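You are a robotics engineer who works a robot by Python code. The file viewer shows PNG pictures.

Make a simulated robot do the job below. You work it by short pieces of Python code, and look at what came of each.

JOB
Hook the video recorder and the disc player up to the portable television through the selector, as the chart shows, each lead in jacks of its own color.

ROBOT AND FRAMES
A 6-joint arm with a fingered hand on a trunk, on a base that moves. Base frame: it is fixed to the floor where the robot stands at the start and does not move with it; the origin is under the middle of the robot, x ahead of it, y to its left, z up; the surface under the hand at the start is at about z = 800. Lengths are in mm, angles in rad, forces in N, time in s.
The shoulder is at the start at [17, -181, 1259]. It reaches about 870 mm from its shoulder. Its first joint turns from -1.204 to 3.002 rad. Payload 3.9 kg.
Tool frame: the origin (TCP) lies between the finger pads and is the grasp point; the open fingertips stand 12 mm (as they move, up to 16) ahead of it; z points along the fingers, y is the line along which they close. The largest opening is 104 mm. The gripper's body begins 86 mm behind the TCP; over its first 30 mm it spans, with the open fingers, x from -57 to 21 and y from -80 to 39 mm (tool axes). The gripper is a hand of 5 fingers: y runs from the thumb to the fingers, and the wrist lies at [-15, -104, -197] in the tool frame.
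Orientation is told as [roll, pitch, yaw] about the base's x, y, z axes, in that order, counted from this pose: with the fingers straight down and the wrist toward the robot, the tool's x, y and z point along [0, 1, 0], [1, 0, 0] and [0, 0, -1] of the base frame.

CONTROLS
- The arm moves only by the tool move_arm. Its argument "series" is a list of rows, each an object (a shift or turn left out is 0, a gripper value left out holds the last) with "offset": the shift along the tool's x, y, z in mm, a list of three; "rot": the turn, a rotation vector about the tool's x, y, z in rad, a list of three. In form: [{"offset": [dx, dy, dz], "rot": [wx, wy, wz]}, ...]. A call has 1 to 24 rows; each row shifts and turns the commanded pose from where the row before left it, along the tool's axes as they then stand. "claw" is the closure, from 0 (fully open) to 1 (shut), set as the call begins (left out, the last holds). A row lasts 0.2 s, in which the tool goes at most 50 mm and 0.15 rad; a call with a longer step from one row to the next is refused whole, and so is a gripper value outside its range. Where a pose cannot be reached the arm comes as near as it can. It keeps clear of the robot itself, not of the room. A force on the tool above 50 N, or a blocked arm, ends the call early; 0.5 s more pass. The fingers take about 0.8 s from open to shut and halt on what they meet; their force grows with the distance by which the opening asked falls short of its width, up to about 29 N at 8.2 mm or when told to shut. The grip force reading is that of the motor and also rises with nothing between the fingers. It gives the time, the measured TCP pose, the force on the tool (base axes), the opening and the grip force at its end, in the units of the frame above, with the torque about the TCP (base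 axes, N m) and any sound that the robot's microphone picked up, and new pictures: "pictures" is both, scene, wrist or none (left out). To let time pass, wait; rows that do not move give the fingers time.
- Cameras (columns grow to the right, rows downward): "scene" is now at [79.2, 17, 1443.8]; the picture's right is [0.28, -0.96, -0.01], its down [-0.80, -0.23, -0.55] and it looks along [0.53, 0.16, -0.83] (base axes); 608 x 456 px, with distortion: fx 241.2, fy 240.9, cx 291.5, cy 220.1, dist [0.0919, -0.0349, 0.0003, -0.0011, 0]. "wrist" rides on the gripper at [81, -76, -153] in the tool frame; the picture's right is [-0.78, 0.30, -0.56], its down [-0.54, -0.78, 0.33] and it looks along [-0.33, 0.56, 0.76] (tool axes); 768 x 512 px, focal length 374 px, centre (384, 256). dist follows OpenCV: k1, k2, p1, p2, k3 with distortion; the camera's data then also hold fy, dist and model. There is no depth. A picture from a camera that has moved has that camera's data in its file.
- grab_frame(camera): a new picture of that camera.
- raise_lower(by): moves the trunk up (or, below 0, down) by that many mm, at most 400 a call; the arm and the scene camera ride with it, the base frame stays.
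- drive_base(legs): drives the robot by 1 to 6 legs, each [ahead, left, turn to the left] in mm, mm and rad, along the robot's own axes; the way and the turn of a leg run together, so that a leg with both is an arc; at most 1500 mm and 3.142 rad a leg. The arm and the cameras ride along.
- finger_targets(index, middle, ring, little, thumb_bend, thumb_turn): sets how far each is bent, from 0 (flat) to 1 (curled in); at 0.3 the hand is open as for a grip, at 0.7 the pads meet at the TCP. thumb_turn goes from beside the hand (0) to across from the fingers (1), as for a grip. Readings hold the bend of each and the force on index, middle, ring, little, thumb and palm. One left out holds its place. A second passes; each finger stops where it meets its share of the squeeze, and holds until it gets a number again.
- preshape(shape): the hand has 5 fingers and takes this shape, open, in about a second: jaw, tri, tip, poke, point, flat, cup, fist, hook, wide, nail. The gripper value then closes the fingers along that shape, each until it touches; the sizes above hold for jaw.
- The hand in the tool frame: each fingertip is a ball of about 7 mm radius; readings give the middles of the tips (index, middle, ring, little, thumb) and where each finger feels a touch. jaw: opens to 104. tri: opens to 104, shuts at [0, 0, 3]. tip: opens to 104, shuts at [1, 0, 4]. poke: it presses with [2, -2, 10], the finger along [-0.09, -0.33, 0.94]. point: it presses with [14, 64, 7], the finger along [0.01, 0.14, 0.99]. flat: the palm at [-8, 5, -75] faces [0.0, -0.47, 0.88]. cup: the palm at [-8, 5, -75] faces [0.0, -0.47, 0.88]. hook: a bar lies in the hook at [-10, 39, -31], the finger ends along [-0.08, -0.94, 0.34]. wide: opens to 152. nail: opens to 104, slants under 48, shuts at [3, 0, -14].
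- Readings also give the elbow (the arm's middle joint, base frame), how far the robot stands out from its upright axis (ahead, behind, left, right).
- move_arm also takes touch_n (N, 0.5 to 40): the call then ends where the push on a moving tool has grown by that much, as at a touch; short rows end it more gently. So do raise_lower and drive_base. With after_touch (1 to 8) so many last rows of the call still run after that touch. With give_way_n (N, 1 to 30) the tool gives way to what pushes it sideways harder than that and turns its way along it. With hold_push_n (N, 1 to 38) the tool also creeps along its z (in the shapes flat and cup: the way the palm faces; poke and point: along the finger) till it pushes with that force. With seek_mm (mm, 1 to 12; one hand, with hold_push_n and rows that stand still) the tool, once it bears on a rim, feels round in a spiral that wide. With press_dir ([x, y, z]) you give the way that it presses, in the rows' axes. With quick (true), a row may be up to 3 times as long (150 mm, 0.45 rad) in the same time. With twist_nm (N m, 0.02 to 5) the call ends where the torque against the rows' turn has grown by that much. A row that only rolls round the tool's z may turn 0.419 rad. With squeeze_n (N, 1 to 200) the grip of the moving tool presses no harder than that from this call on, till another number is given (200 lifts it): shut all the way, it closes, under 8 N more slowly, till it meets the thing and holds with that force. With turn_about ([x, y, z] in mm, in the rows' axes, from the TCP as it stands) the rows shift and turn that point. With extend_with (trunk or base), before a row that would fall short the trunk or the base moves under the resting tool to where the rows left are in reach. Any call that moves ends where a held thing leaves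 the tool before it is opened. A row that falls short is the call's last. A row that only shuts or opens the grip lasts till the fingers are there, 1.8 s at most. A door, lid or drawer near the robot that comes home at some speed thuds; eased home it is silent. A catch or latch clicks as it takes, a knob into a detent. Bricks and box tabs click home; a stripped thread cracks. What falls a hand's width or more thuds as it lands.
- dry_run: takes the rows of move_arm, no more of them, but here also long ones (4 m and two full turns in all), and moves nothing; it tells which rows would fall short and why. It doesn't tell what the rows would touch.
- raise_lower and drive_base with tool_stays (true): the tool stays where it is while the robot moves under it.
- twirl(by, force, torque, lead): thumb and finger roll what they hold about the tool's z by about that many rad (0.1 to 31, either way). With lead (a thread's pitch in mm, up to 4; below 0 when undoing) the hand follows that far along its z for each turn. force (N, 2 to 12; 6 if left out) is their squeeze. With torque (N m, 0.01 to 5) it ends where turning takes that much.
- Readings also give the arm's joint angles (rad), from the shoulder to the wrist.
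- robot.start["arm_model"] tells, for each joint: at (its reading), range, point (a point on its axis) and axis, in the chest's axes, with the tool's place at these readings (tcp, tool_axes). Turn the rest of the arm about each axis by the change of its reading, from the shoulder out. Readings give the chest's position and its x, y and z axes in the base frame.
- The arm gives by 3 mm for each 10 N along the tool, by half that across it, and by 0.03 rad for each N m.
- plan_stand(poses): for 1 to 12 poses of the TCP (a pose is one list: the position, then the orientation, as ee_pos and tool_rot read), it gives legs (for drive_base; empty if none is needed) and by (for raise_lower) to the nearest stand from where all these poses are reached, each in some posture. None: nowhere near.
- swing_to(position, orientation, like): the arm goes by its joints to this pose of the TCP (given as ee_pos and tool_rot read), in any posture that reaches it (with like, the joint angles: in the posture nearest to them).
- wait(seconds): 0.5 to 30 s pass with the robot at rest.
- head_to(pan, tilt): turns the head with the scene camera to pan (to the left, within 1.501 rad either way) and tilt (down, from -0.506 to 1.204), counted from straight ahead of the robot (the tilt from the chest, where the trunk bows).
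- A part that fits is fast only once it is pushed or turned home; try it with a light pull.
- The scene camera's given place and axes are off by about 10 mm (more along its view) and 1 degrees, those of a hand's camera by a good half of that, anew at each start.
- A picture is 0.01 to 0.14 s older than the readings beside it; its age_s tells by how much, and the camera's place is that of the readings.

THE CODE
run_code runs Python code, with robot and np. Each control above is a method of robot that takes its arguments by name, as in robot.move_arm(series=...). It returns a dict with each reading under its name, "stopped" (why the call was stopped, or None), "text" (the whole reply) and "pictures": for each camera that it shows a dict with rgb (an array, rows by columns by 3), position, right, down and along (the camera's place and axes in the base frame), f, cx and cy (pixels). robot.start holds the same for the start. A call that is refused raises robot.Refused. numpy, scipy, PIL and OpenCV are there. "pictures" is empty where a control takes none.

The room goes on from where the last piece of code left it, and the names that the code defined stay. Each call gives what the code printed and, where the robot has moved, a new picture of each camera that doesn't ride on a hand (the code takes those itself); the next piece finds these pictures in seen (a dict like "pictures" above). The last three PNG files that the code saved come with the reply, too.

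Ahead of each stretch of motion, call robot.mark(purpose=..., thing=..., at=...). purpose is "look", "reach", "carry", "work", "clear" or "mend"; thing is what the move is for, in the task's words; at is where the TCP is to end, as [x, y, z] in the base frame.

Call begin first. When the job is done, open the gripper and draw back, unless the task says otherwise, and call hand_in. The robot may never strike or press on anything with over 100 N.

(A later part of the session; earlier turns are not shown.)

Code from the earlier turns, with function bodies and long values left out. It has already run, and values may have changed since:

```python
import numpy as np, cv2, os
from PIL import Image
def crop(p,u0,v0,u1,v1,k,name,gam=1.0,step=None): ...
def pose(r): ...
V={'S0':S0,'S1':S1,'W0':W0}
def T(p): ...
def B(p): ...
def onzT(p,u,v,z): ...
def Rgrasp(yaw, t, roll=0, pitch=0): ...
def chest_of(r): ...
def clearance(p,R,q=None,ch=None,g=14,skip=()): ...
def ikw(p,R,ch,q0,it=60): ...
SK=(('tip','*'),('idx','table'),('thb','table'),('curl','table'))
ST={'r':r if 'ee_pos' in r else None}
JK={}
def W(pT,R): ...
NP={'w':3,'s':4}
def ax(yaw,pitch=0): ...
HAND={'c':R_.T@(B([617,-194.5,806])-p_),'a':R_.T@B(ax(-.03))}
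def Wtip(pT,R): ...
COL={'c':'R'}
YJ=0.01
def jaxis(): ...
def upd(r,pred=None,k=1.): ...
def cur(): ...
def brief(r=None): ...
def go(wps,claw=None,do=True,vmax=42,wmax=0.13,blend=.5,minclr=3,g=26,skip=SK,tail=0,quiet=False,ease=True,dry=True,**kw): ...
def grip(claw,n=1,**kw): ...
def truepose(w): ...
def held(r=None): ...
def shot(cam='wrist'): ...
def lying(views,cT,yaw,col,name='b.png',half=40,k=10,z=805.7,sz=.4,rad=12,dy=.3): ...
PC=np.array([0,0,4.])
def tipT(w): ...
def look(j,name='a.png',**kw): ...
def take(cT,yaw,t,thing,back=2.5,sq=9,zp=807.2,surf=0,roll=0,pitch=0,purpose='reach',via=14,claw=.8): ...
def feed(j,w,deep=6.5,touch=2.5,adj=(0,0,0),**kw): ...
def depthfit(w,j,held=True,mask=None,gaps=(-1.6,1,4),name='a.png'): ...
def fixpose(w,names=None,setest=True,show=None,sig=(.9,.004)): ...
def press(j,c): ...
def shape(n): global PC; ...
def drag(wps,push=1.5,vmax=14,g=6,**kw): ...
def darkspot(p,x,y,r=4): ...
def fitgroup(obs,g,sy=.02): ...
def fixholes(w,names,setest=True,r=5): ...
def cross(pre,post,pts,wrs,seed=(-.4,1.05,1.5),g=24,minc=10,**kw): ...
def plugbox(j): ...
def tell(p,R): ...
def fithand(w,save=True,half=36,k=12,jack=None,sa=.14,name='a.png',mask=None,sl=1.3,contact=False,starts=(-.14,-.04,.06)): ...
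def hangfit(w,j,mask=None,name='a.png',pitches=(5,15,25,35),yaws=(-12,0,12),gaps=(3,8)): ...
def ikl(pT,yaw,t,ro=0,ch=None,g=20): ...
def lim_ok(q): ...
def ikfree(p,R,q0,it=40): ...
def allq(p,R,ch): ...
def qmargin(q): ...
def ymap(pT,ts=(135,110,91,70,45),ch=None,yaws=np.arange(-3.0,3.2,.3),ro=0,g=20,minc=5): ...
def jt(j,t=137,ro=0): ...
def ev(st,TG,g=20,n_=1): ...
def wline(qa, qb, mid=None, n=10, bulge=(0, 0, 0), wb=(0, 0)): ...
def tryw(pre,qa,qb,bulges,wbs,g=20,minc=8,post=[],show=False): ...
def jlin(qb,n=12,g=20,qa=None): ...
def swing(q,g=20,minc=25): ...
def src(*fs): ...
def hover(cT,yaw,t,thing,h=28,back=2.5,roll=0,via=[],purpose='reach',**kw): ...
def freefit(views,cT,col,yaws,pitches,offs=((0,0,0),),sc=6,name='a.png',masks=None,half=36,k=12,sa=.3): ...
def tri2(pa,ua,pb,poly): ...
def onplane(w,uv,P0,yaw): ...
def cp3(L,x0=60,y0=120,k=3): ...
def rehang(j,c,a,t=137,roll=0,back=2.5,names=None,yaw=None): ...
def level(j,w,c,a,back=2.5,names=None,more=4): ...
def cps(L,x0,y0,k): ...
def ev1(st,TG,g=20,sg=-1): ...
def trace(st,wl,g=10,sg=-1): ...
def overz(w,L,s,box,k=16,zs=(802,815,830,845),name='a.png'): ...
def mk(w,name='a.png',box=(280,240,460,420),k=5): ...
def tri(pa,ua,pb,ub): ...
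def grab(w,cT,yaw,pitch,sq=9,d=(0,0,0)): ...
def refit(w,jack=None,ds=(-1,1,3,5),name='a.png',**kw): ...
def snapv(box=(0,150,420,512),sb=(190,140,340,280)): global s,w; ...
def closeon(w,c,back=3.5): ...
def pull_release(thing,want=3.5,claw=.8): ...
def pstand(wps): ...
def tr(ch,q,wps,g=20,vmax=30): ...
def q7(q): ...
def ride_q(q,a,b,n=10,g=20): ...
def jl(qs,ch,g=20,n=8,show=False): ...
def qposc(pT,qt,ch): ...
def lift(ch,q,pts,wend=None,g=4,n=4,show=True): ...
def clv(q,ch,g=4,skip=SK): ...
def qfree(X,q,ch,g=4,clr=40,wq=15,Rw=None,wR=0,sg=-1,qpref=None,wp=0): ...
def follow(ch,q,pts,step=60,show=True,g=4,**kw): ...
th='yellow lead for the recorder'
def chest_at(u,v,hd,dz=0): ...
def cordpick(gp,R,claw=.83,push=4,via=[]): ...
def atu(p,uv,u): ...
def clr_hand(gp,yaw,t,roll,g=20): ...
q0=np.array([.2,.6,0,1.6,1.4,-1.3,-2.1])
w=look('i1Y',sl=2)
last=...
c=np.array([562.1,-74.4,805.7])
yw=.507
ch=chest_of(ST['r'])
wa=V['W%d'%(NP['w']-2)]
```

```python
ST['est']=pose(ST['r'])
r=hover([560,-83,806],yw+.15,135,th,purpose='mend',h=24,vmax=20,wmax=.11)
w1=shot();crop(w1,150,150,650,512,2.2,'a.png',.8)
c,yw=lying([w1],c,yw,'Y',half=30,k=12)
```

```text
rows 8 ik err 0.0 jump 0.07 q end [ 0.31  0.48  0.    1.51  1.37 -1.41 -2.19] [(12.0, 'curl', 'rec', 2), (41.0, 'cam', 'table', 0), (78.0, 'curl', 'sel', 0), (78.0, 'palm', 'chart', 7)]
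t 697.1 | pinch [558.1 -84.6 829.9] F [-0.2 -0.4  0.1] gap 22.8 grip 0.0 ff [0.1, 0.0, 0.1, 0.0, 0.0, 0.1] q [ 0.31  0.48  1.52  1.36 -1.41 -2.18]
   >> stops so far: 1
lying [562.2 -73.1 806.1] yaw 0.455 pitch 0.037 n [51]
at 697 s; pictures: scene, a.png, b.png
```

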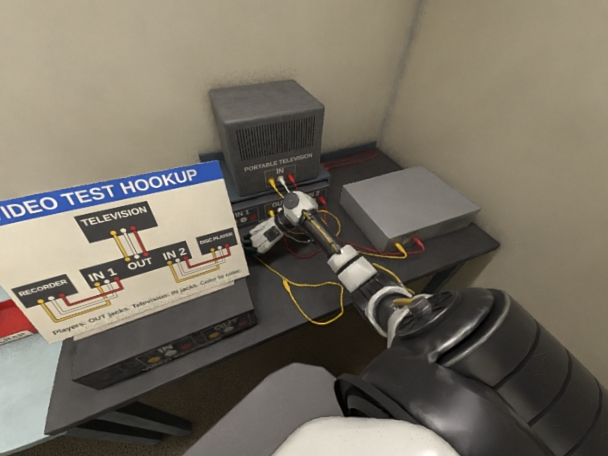

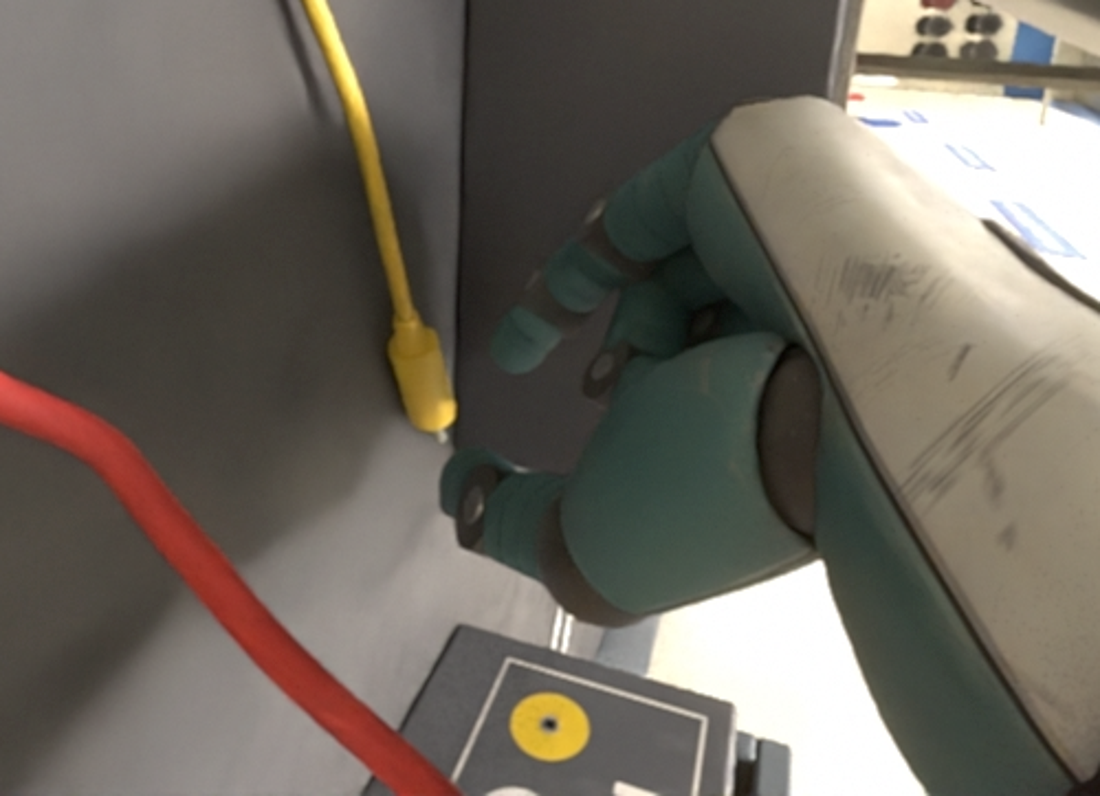

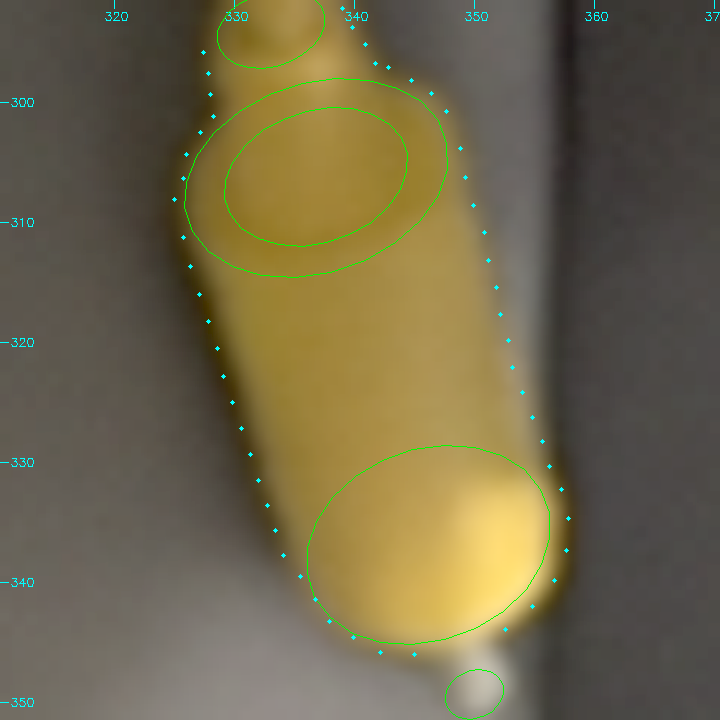

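```python
cc=c+np.array([np.sin(.6),-np.cos(.6),0])*1.5
r=take(cc,.6,134,th,purpose='mend',roll=0,back=2.8,via=10)
print(held())
```

```text
t 698.1 | pinch [560.3 -75.1 807.7] F [0.5 0.4 2.2] gap 22.0 grip 7.4 ff [1.8, 0.1, 0.0, 0.1, 0.4, 0.1] q [ 0.29  0.43  1.5   1.31 -1.33 -2.21]
   >> touch: [[4.5, 15.1, 10.6], -, -, -, [4.2, -16.1, 11.5]]
   >> stops so far: 1
t 699.2 | pinch [559.9 -74.1 807.2] F [-0.8  0.5  3.3] gap 16.3 grip 8.9 ff [7.2, 0.0, 0.1, 0.1, 5.2, 0.1] q [ 0.29  0.43  1.5   1.31 -1.33 -2.21]
   >> touch: [[1.6, 8.5, 5.5], -, -, -, [1.1, -5.2, 3.2]]
   >> stops so far: 1
hand [ 0.6 -0.6  8.5] [-0.69  0.    0.72] (3.5, 2.8)
True
at 699 s; pictures: scene
```

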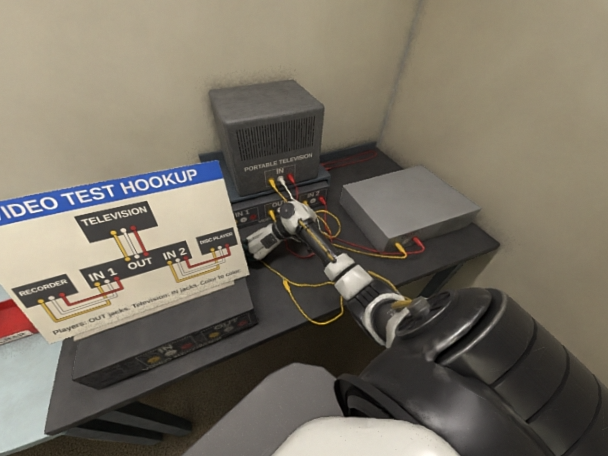

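```python
wps=[W([566,-80,812],Rgrasp(.52,135,2)),W([600,-92,814],Rgrasp(.3,137,8)),W([636,-92,822],Rgrasp(.16,138,16))]
robot.mark(purpose='carry',thing=th+', to selector IN 1',at=Wtip(JK['i1Y']+[-8,0,0],Rgrasp(YJ+.06,138,33))[0].tolist())
r=go(wps,g=12,vmax=12,wmax=.06,tail=1);print(held())
w=shot();crop(w,200,150,560,450,3,'a.png',.7)
```

```text
rows 11 ik err 0.0 jump 0.05 q end [ 0.41  0.45  0.    1.27  1.43 -1.05 -1.95] [(3.0, 'curl', 'rec', 0), (26.0, 'curl', 'sel', 10), (35.0, 'cam', 'table', 0), (81.0, 'thb', 'p_oY', 3)]
t 701.8 | pinch [635.6 -91.  820.6] F [-0.3 -0.3  0. ] gap 13.6 grip 4.0 ff [2.1, 0.1, 0.0, 0.0, 2.1, 0.0] q [ 0.4   0.44  1.29  1.42 -1.04 -1.94]
   >> touch: [[1.8, 6.6, 4.5], -, -, -, [0.4, -5.1, 4.0]]
   >> stops so far: 1
False
at 702 s; pictures: scene, a.png
```

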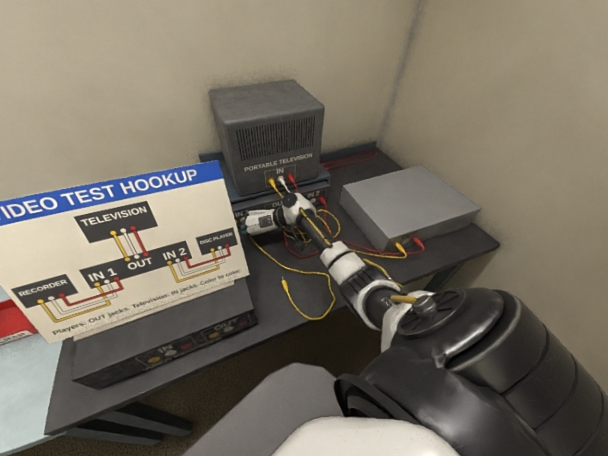

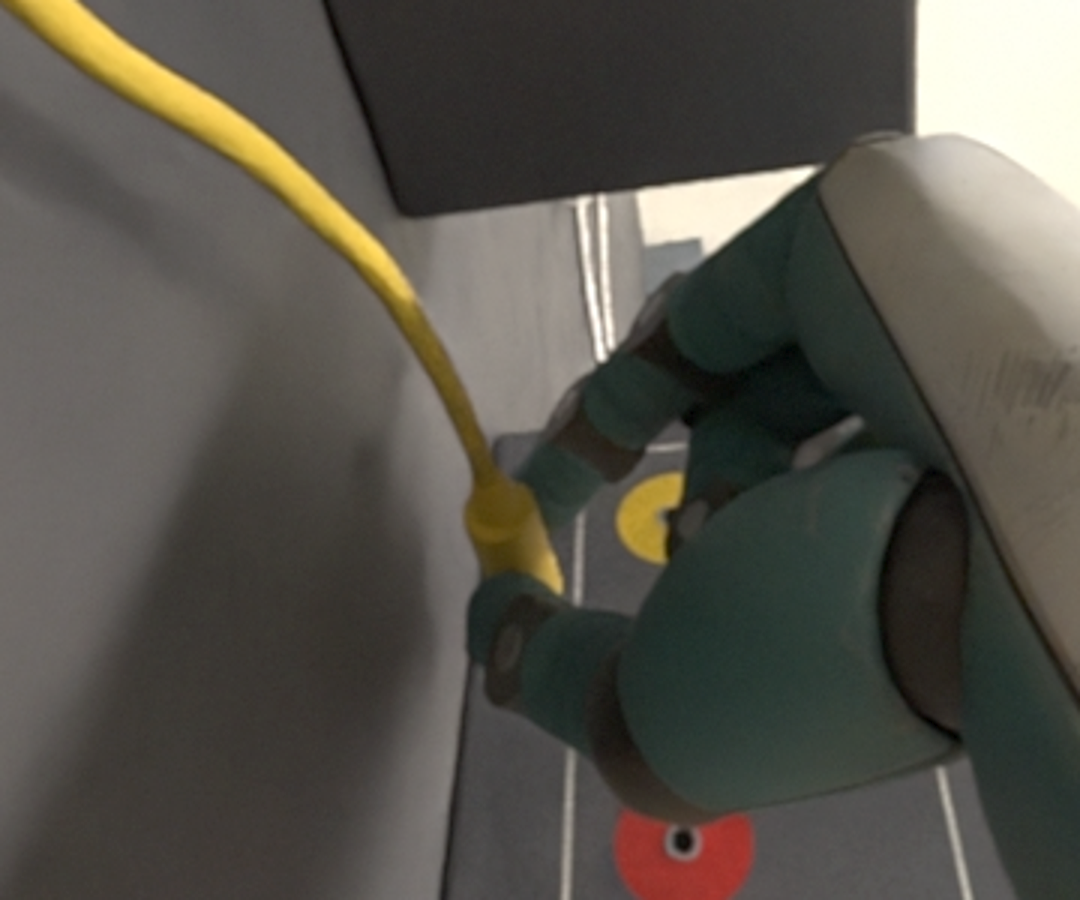

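```python
r=grip(1.0,n=2,squeeze_n=8)
print(r['fingertips'],r['bend'])
```

```text
t 702.3 | pinch [635.5 -90.7 820.7] F [-0.3 -0.1  1.6] gap 13.6 grip 4.2 ff [2.1, 0.0, 0.0, 0.0, 2.1, 0.1] q [ 0.4   0.44  1.29  1.41 -1.04 -1.94]
   >> touch: [[2.0, 6.4, 4.3], -, -, -, [0.8, -4.5, 3.5]]
   >> stops so far: 1
[[0.8, 11.8, 2.8], [-7.7, -3.6, -56.0], [-25.4, -4.7, -62.2], [-37.1, -6.9, -67.6], [0.3, -12.8, 2.1]] [0.66, 0.99, 1.0, 1.0, 0.65, 1.0]
at 702 s; pictures: scene
```

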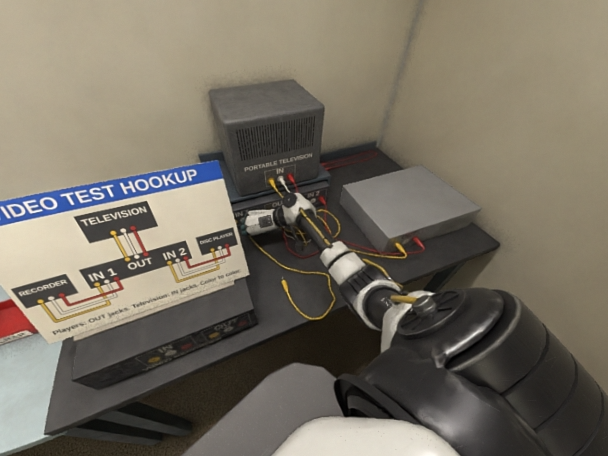

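```python
r=upd(robot.finger_targets(index=.68,thumb_bend=.67),cur(),.2);brief();print(r['fingertips'],r['bend'],r['shape'])
w=shot();crop(w,200,150,560,450,3,'a.png',.7)
```

```text
t 703.3 | pinch [635.5 -90.7 820.7] F [ 0.3  0.1 -0.3] gap 9.2 grip 1.4 ff [1.1, 0.0, 0.0, 0.1, 1.2, 0.0] q [ 0.4   0.44  1.29  1.41 -1.04 -1.94]
   >> touch: [[3.0, 5.7, 5.6], -, -, -, [1.1, -4.8, 5.2]]
   >> stops so far: 1
[[2.8, 11.2, 4.5], [-8.2, -3.1, -55.1], [-24.6, -5.9, -61.8], [-37.1, -6.9, -67.6], [-1.2, -11.4, 2.6]] [0.66, 0.98, 1.0, 1.0, 0.68, 1.0] fingers
at 703 s; pictures: scene, a.png
```

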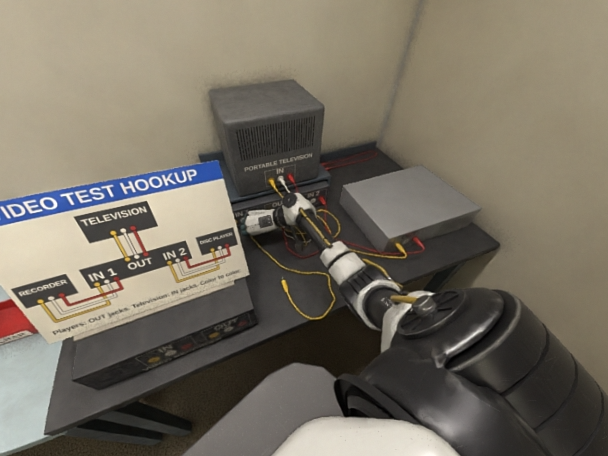

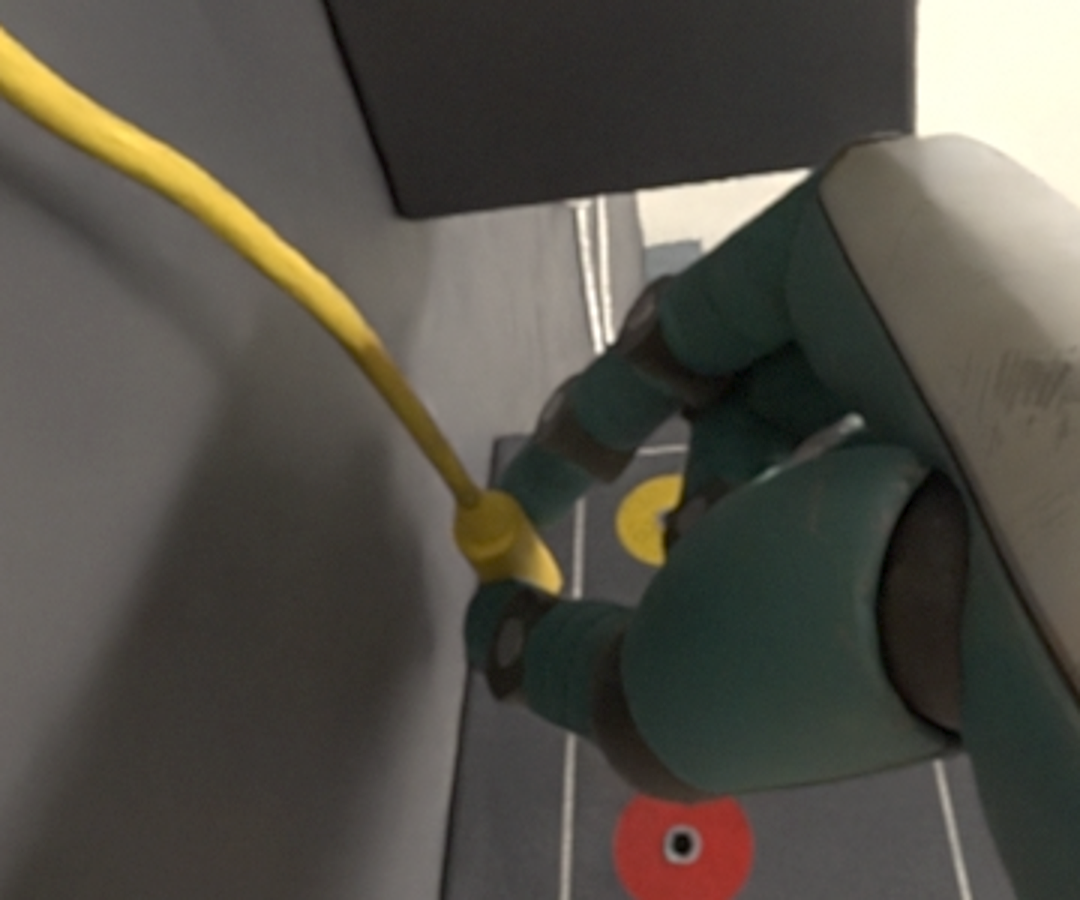

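```python
wps=[W([632,-96,814],Rgrasp(.15,135,4)),W([629,-98,808.3],Rgrasp(.15,133,0))]
robot.mark(purpose='mend',thing=th+', grip anew',at=wps[-1][0].tolist())
r=go(wps,g=12,vmax=10,wmax=.09,tail=1,minclr=0)
r=grip(.8,n=1);print(r['shape'],r['fingertips'])
w=shot();crop(w,200,150,560,450,3,'a.png',.7)
```

```text
rows 5 ik err 0.0 jump 0.12 q end [ 0.31  0.36  0.    1.46  1.04 -1.   -1.9 ] [(14.0, 'curl', 'rec', 4), (28.0, 'curl', 'sel', 0), (32.0, 'cam', 'table', 4)]
t 705.3 | pinch [630.1 -99.9 811.5] F [0.4 1.1 1.8] gap 8.4 grip 3.5 ff [4.4, 0.0, 0.0, 0.0, 1.8, 0.1] q [ 0.31  0.36  1.48  1.03 -1.   -1.88]
   >> touch: [[6.2, 9.1, 9.8], -, -, -, [1.3, -7.2, 4.8]]
   >> stops so far: 1
   >> stopped in row 6: the held thing left the tool; the commanded pose is now the measured one
   miss [ 1.1 -1.9  3.2]
t 706.8 | pinch [629.7 -98.4 809.4] F [-0.   0.2  0.3] gap 20.6 grip 0.0 ff [0.0, 0.1, 0.0, 0.0, 0.1, 0.1] q [ 0.31  0.36  1.47  1.02 -1.   -1.88]
   >> stops so far: 1
tip [[-0.6, 19.4, 3.7], [-8.6, -4.1, -48.3], [-24.7, -6.8, -58.2], [-36.2, -8.4, -63.8], [0.7, -17.8, 2.4]]
at 707 s; pictures: scene, a.png
```

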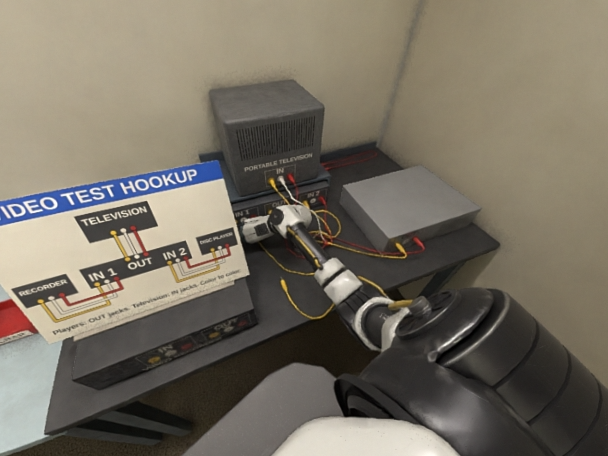

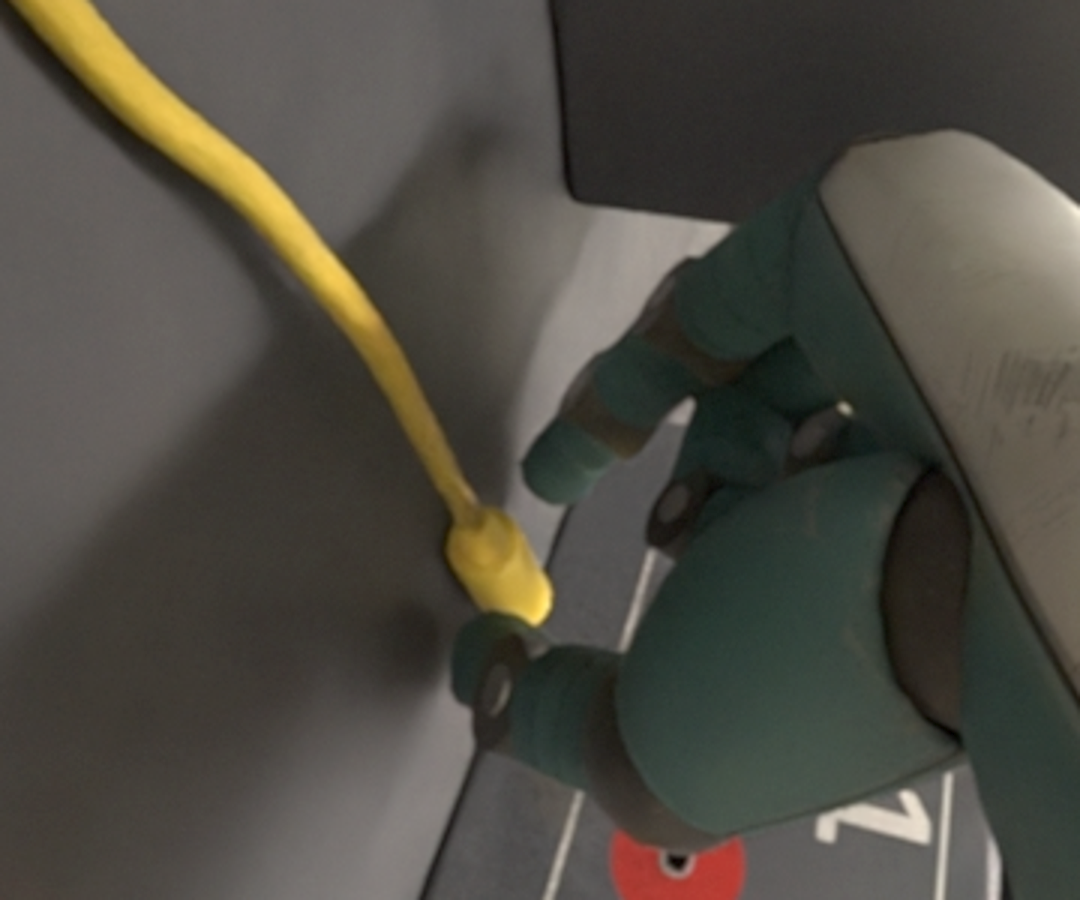

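```python
ST['est']=pose(ST['r'])
c,yw=lying([w],onzT(w,200+500/3,150+565/3,806),.15,'Y',half=30,k=12)
print(tell(*cur()))
```

```text
lying [ 632.7 -104.3  806.1] yaw 0.267 pitch 0.041 n [41]
[630.   -98.   809.     0.15   0.     1.  ]
at 707 s; pictures: b.png
```

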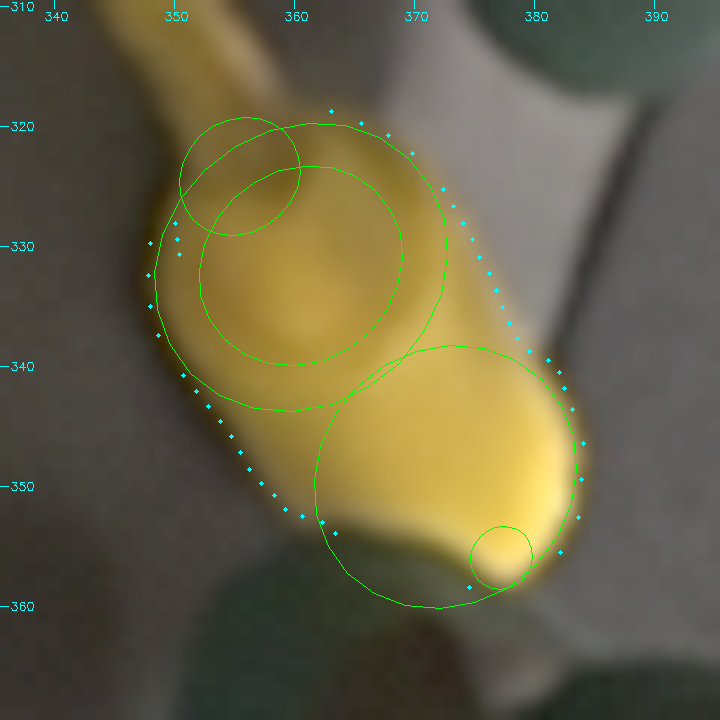

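```python
r=take([632.7,-103.3,805.7],.22,132,th,purpose='mend',back=2.6,zp=807.0,claw=None or .8)
print(r['fingertips'])
```

```text
t 708.0 | pinch [ 631.9 -104.1  808. ] F [-1.5 -1.   0.6] gap 20.3 grip 0.0 ff [0.1, 0.1, 0.0, 0.1, 0.0, 0.1] q [ 0.32  0.39  1.43  1.12 -1.02 -2.  ]
   >> stops so far: 1
t 709.1 | pinch [ 631.7 -103.6  808.6] F [0.6 2.2 3.5] gap 8.3 grip 9.4 ff [12.1, 0.1, 0.0, 0.1, 8.0, 0.1] q [ 0.32  0.39  1.43  1.13 -1.02 -2.  ]
   >> touch: [[2.2, 6.7, 7.3], -, -, -, [0.7, -6.6, 2.3]]
   >> stops so far: 1
hand [ 0.9 -0.6  8.3] [-0.67  0.    0.74] (3.5, 2.6)
[[2.4, 8.9, 4.1], [-8.4, -3.6, -49.7], [-25.9, -6.8, -59.6], [-36.9, -8.1, -64.9], [0.0, -11.6, 2.2]]
at 709 s; pictures: scene
```

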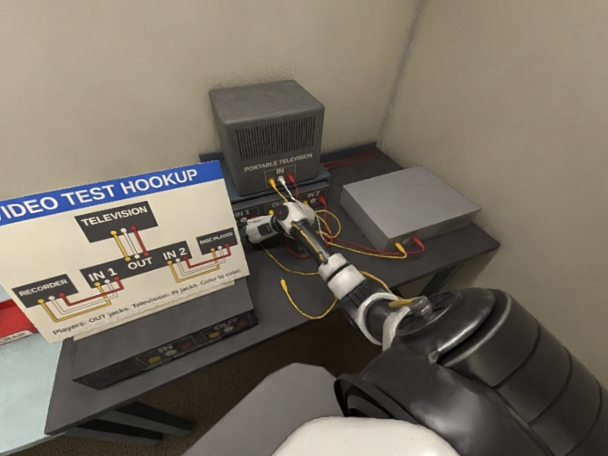

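```python
wps=[W([631.5,-103,812],Rgrasp(.22,132,1)),W([633,-96,824],Rgrasp(.17,134,12))]
robot.mark(purpose='carry',thing=th+', to selector IN 1',at=Wtip(JK['i1Y']+[-8,0,0],Rgrasp(YJ+.06,136,32))[0].tolist())
r=go(wps,g=12,vmax=6,wmax=.06,tail=1,minclr=0,quiet=True);print(r['fingertips'])
w=shot();COL.update(c='Y',ring=False);fixpose(w);fithand(w,sl=2)
```

```text
t 710.8 | pinch [633.9 -97.3 824.1] F [-0.  -0.5  0. ] gap 8.0 grip 3.3 ff [4.1, 0.0, 0.0, 0.0, 4.0, 0.0] q [ 0.34  0.44  1.39  1.34 -0.99 -1.94]
   >> touch: [[1.1, 5.1, 5.4], -, -, -, [1.2, -7.1, 4.7]]
   >> stops so far: 1
[[2.4, 8.9, 4.1], [-8.1, -3.2, -55.0], [-25.1, -6.0, -62.7], [-36.7, -6.3, -69.6], [0.4, -12.4, 3.5]]
fixpose {'i1Y': 13, 'i1R': 13} med 0.49 tcp shift [ 0.1  0.5 -0. ] vs est [ 0.6 -0.2  0. ]
   starts [(np.float64(28.2), [27.8, 4.4, -2.4]), (np.float64(28.2), [27.8, 4.4, -2.4]), (np.float64(28.1), [27.9, 4.4, -2.4])]
in hand c [-0.6 -0.8  7.3] a [-0.681  0.003  0.732] out,ahead (1.9, 2.8) | yaw,pitch [ 9.9 -0.9] n [20, 1, 1, 8, 0]
at 711 s; pictures: scene, a.png
```

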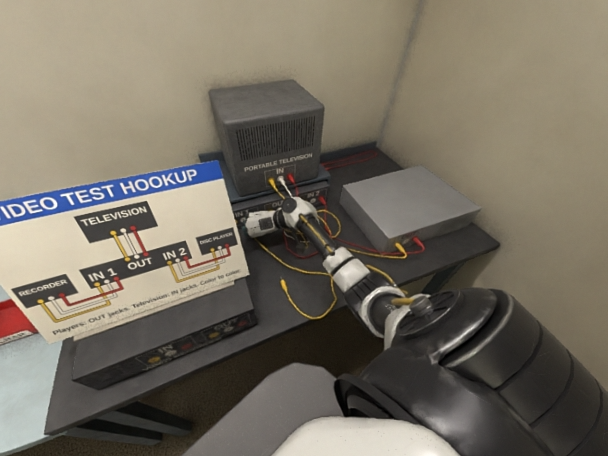

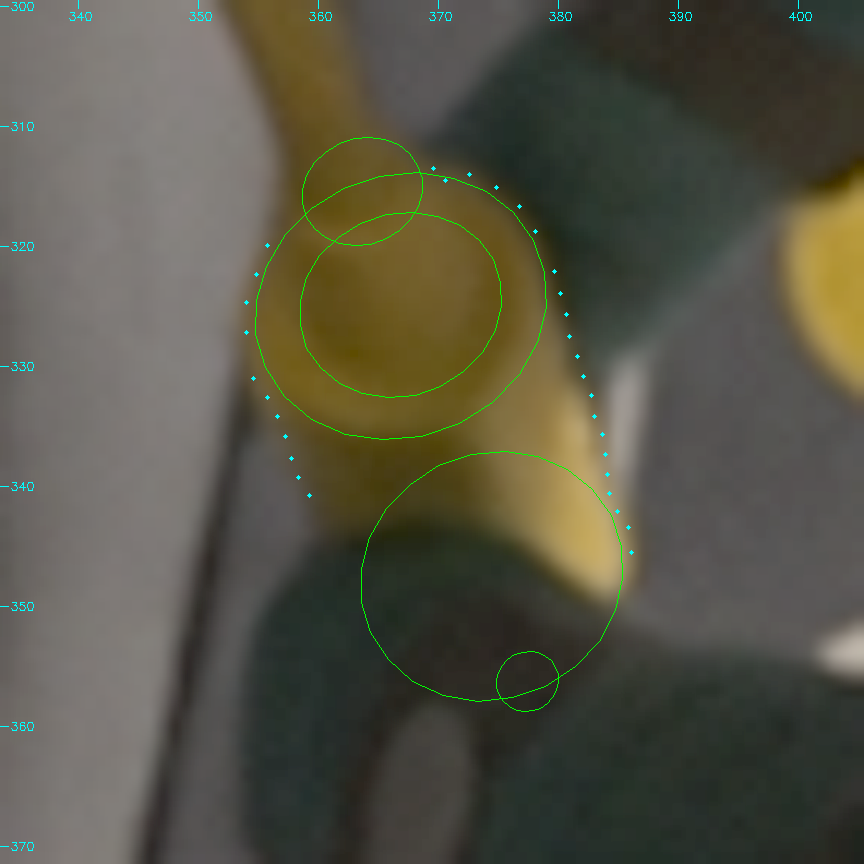

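```python
Rt=Rgrasp(YJ+.04,136,33)
wps=[Wtip(JK['i1Y']+[-9,-18,-3],Rgrasp(.1,136,27)),Wtip(JK['i1Y']+[-6.5,-4,0],Rt)]
r=go(wps,g=10,vmax=9,wmax=.06,tail=2,minclr=2);print(r['fingertips'])
w=look('i1Y',sl=2);crop(w,250,150,550,450,3.3,'b.png',.7)
```

```text
rows 9 ik err 0.0 jump 0.05 q end [ 0.34  0.45  0.    1.3   1.74 -0.87 -1.98] [(5.0, 'idx', 'rec', 8), (23.0, 'cam', 'table', 8), (27.0, 'curl', 'sel', 8)]
t 713.0 | pinch [638.6 -65.3 845.7] F [ 0.7  0.  -0.9] gap 8.1 grip 3.8 ff [3.9, 0.1, 0.0, 0.1, 3.9, 0.0] q [ 0.34  0.45  1.31  1.73 -0.87 -1.97]
   >> touch: [[0.9, 5.5, 5.6], -, -, -, [0.3, -7.4, 4.0]]
   >> stops so far: 1
[[2.4, 8.9, 4.1], [-8.1, -3.2, -55.0], [-25.1, -6.0, -62.7], [-36.7, -6.3, -69.6], [0.4, -12.4, 3.5]]
fixpose {'i1W': 9, 'i1R': 24} med 0.5 tcp shift [-0.   0.3  0.9] vs est [0.2 0.2 1.1]
   starts [(np.float64(27.9), [-5.6, -2.2, 0.6]), (np.float64(26.7), [-5.0, -3.1, 0.3]), (np.float64(27.9), [-5.5, -2.5, 0.5])]
in hand c [-0.  -0.8  8.5] a [-0.67   0.035  0.742] out,ahead (3.0, 3.4) | yaw,pitch [ 7. -2.] n [19, 1, 2, 8, 5] ('tip-jack', array([-5.6, -2.2,  0.6]))
at 713 s; pictures: scene, a.png, b.png
```

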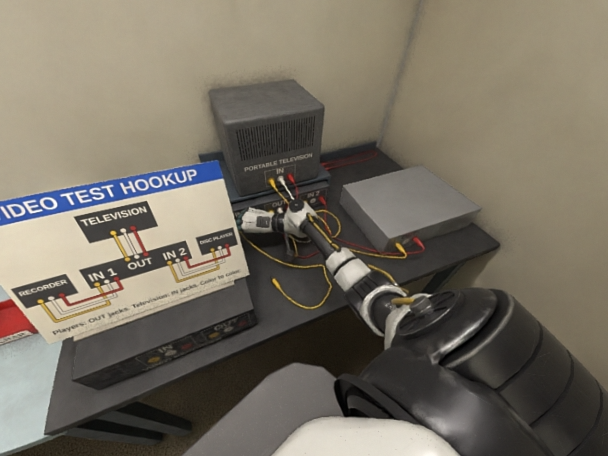

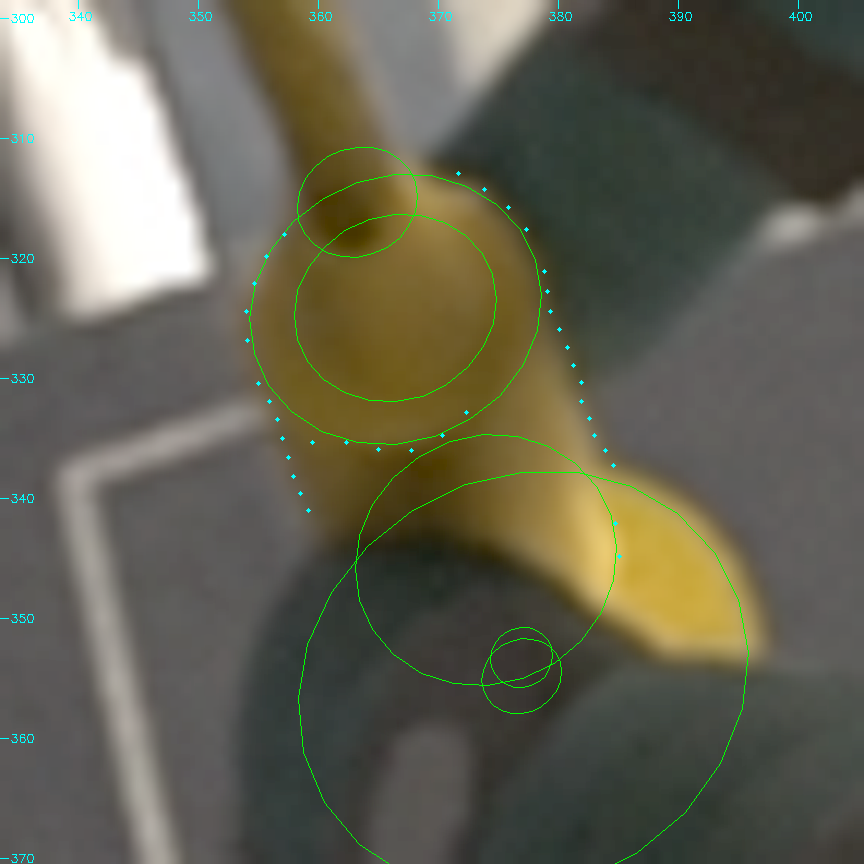

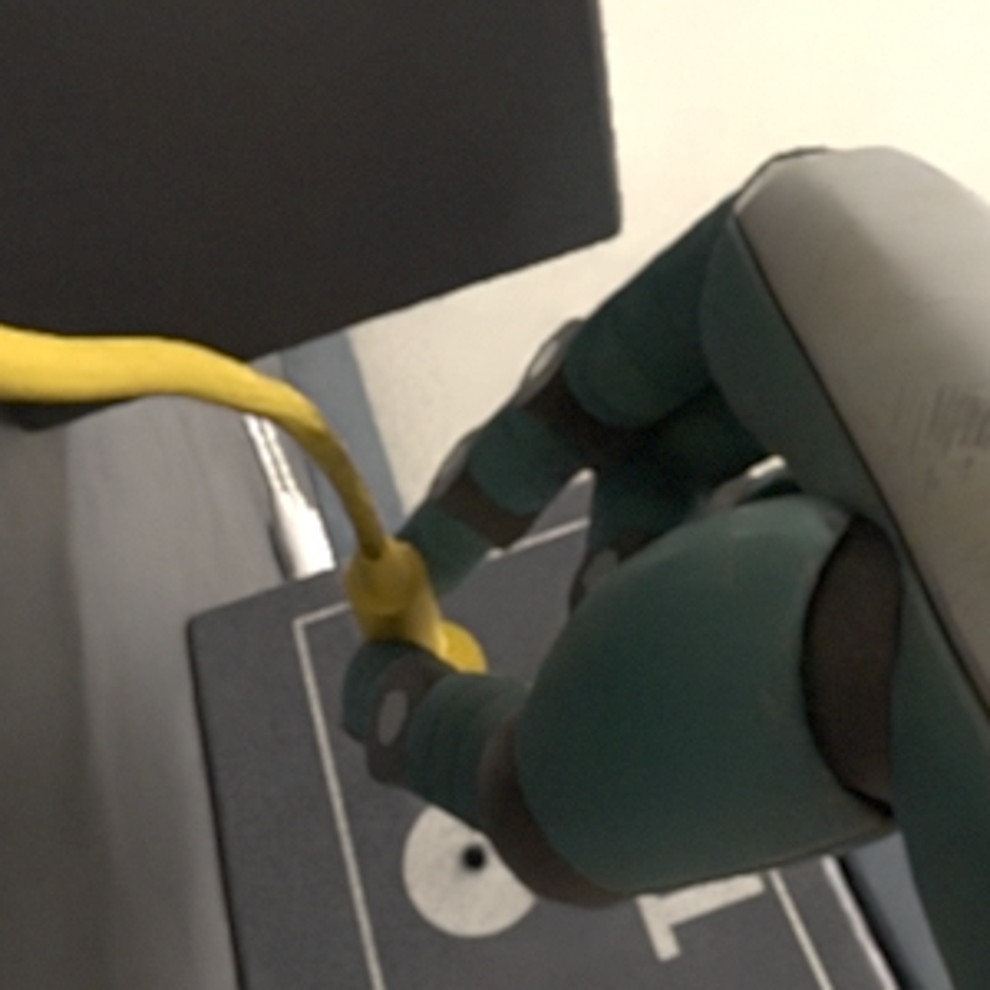

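```python
cur_fit=dict(HAND)
wp_=V['W%d'%(NP['w']-2)]
for lab,hc,ha in [('now',cur_fit['c'],cur_fit['a']),('prev',np.array([-.6,-.8,7.3]),np.array([-.681,.003,.732]))]:
    HAND.update(c=hc,a=ha/np.linalg.norm(ha));print(lab,(tipT(w)-JK['i1Y']).round(1))
HAND.update(c=np.array([0,-1,8.]),a=np.array([-.68,0,.733]));COL.update(ring=False)
fithand(wp_,sl=2,name=None,starts=(-.08,0,.06));print((tipT(w)-JK['i1Y']).round(1))
Image.fromarray(np.hstack([crop(wp_,340,300,400,365,9,None,.6),crop(w,340,300,400,365,9,None,.6)])).save('a.png')
```

```text
now [-5.6 -2.2  0.6]
prev [-5.9 -3.8  1.5]
   starts [(np.float64(28.8), [27.9, 4.3, -2.5]), (np.float64(28.7), [28.0, 4.1, -2.3]), (np.float64(28.7), [28.0, 4.1, -2.3])]
in hand c [-0.6 -0.8  7.4] a [-0.681 -0.     0.732] out,ahead (1.9, 2.9) | yaw,pitch [ 9.7 -1. ] n [20, 1, 1, 8, 0] 
[-5.9 -3.9  1.4]
at 713 s; pictures: a.png
```

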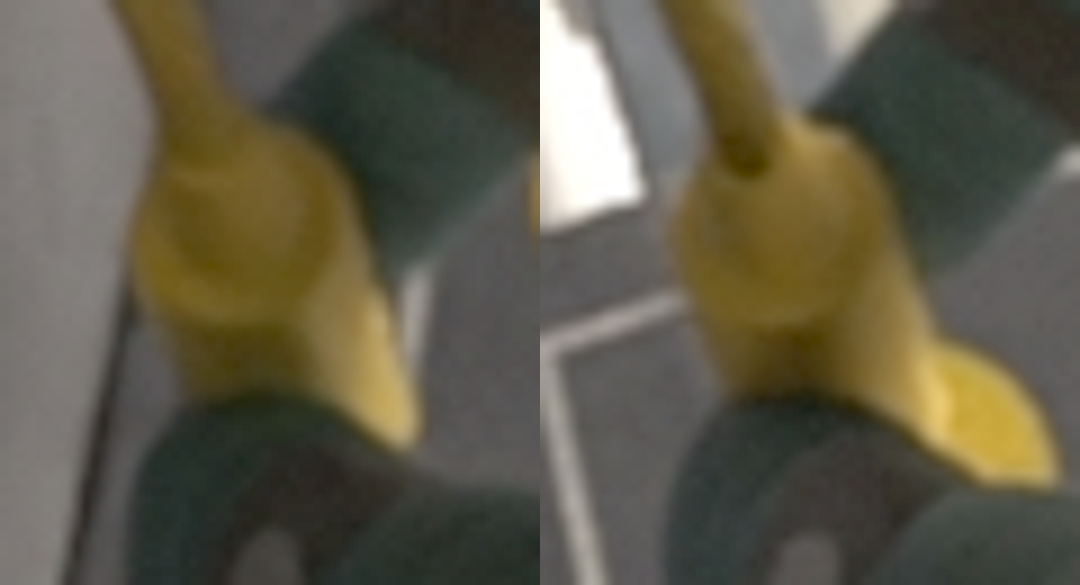

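```python
j='i1Y';HAND.update(c=np.array([-.4,-.8,7.7]),a=np.array([-.678,.01,.735]));COL.update(c='Y',ring=True)
robot.mark(purpose='work',thing=th+', into selector IN 1',at=(cur()[0]+B(14*jaxis())).tolist())
r=feed(j,w,adj=(0,.4,.5),deep=9,touch=3.5)
w=shot();fixpose(w);c,a=depthfit(w,j,held=True,gaps=(3,6,9,13));crop(w,250,150,550,450,3.3,'b.png',.7)
pp,RR_=truepose(w);print('d',(JK[j]-T(pp+RR_@PC)).round(1))
```

```text
t 715.1 | pinch [647.9 -60.5 845.8] F [-2.4  1.3 -0.9] gap 4.7 grip 5.6 ff [5.5, 0.1, 0.1, 0.0, 5.7, 0.0] q [ 0.38  0.44  1.25  1.72 -0.88 -1.99]
   >> touch: [[2.1, 4.8, 4.9], -, -, -, [1.7, -6.0, 4.0]]
   >> stops so far: 1
   >> stopped in row 7: the force on the tool changed by as much as was asked; the commanded pose now lies on the row's line, as far along as the tool got
fixpose {'i1W': 9, 'i1R': 21} med 0.54 tcp shift [-0.1  0.3  0.2] vs est [-0.1  0.3  0.2]
i1Y gap 7.9 yaw,pitch [ 1.7 -4.2] centre [650.6 -59.  843.2] pinch [647.9 -60.2 846. ] out,ahead (2.8, 3.0) y -0.7 n 33 rear px [366.3 320.5]
d [24.6  1.9 -4.1]
at 715 s; pictures: scene, a.png, b.png
```

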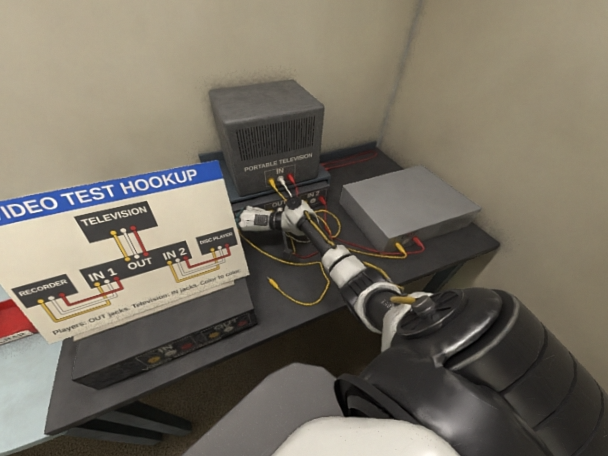

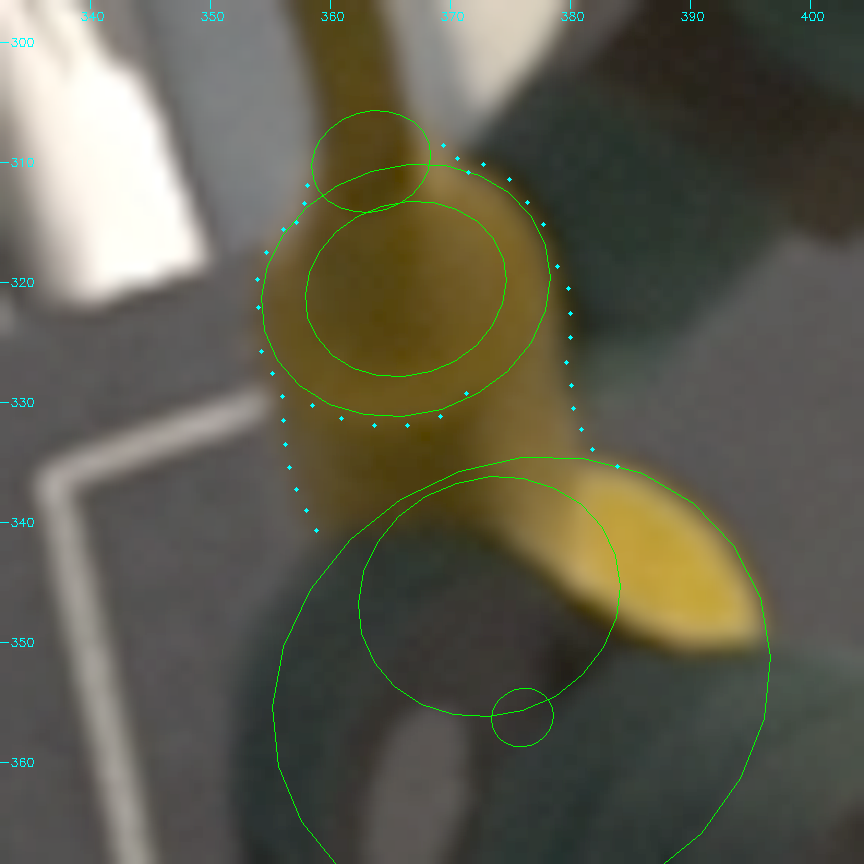

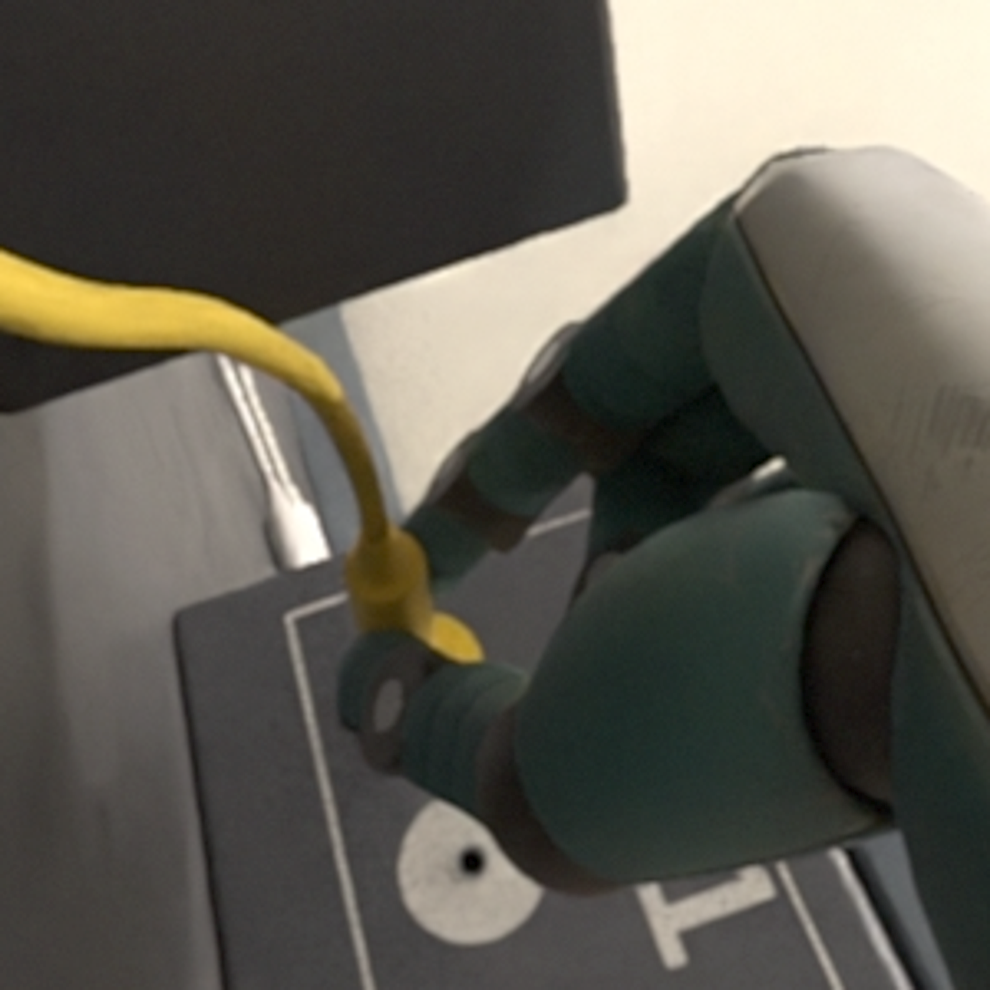

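```python
keep=dict(HAND)
for a0 in ([-.6,0,.8],[-.55,-.08,.83],[-.68,0,.735]):
    HAND.update(c=np.array([0.3,-.5,7.5]),a=np.array(a0)/np.linalg.norm(a0))
    fithand(w,jack=j,sl=2.5,save=False,name='a.png' if a0[0]==-.6 else None,starts=(-.1,0))
HAND.update(keep)
Image.fromarray(np.hstack([crop(V['W%d'%(NP['w']-2)],340,295,405,365,8,None,.6,step=10),crop(w,340,295,405,365,8,None,.6,step=10)])).save('b.png')
```

```text
starts [(np.float64(25.8), [3.0, 2.0, -2.1]), (np.float64(26.1), [2.9, 2.0, -2.0])]
in hand c [ 0.7 -0.5  8.3] a [-0.638 -0.039  0.769] out,ahead (3.3, 2.9) | yaw,pitch [ 4.9 -6.5] n [16, 3, 0, 8, 5] ('tip-jack', array([ 2.9,  2. , -2. ]))
   starts [(np.float64(25.1), [3.1, 1.8, -2.1]), (np.float64(25.1), [3.1, 1.8, -2.1])]
in hand c [ 0.6 -0.5  8.4] a [-0.64  -0.047  0.767] out,ahead (3.3, 3.0) | yaw,pitch [ 4.4 -6.6] n [16, 3, 0, 8, 5] ('tip-jack', array([ 3.1,  1.8, -2.1]))
   starts [(np.float64(25.6), [3.1, 1.7, -2.0]), (np.float64(26.0), [3.2, 1.5, -2.1])]
in hand c [ 0.5 -0.5  8.5] a [-0.644 -0.052  0.763] out,ahead (3.3, 3.2) | yaw,pitch [ 4.  -6.5] n [16, 3, 0, 8, 5] ('tip-jack', array([ 3.2,  1.5, -2.1]))
at 715 s; pictures: a.png, b.png
```

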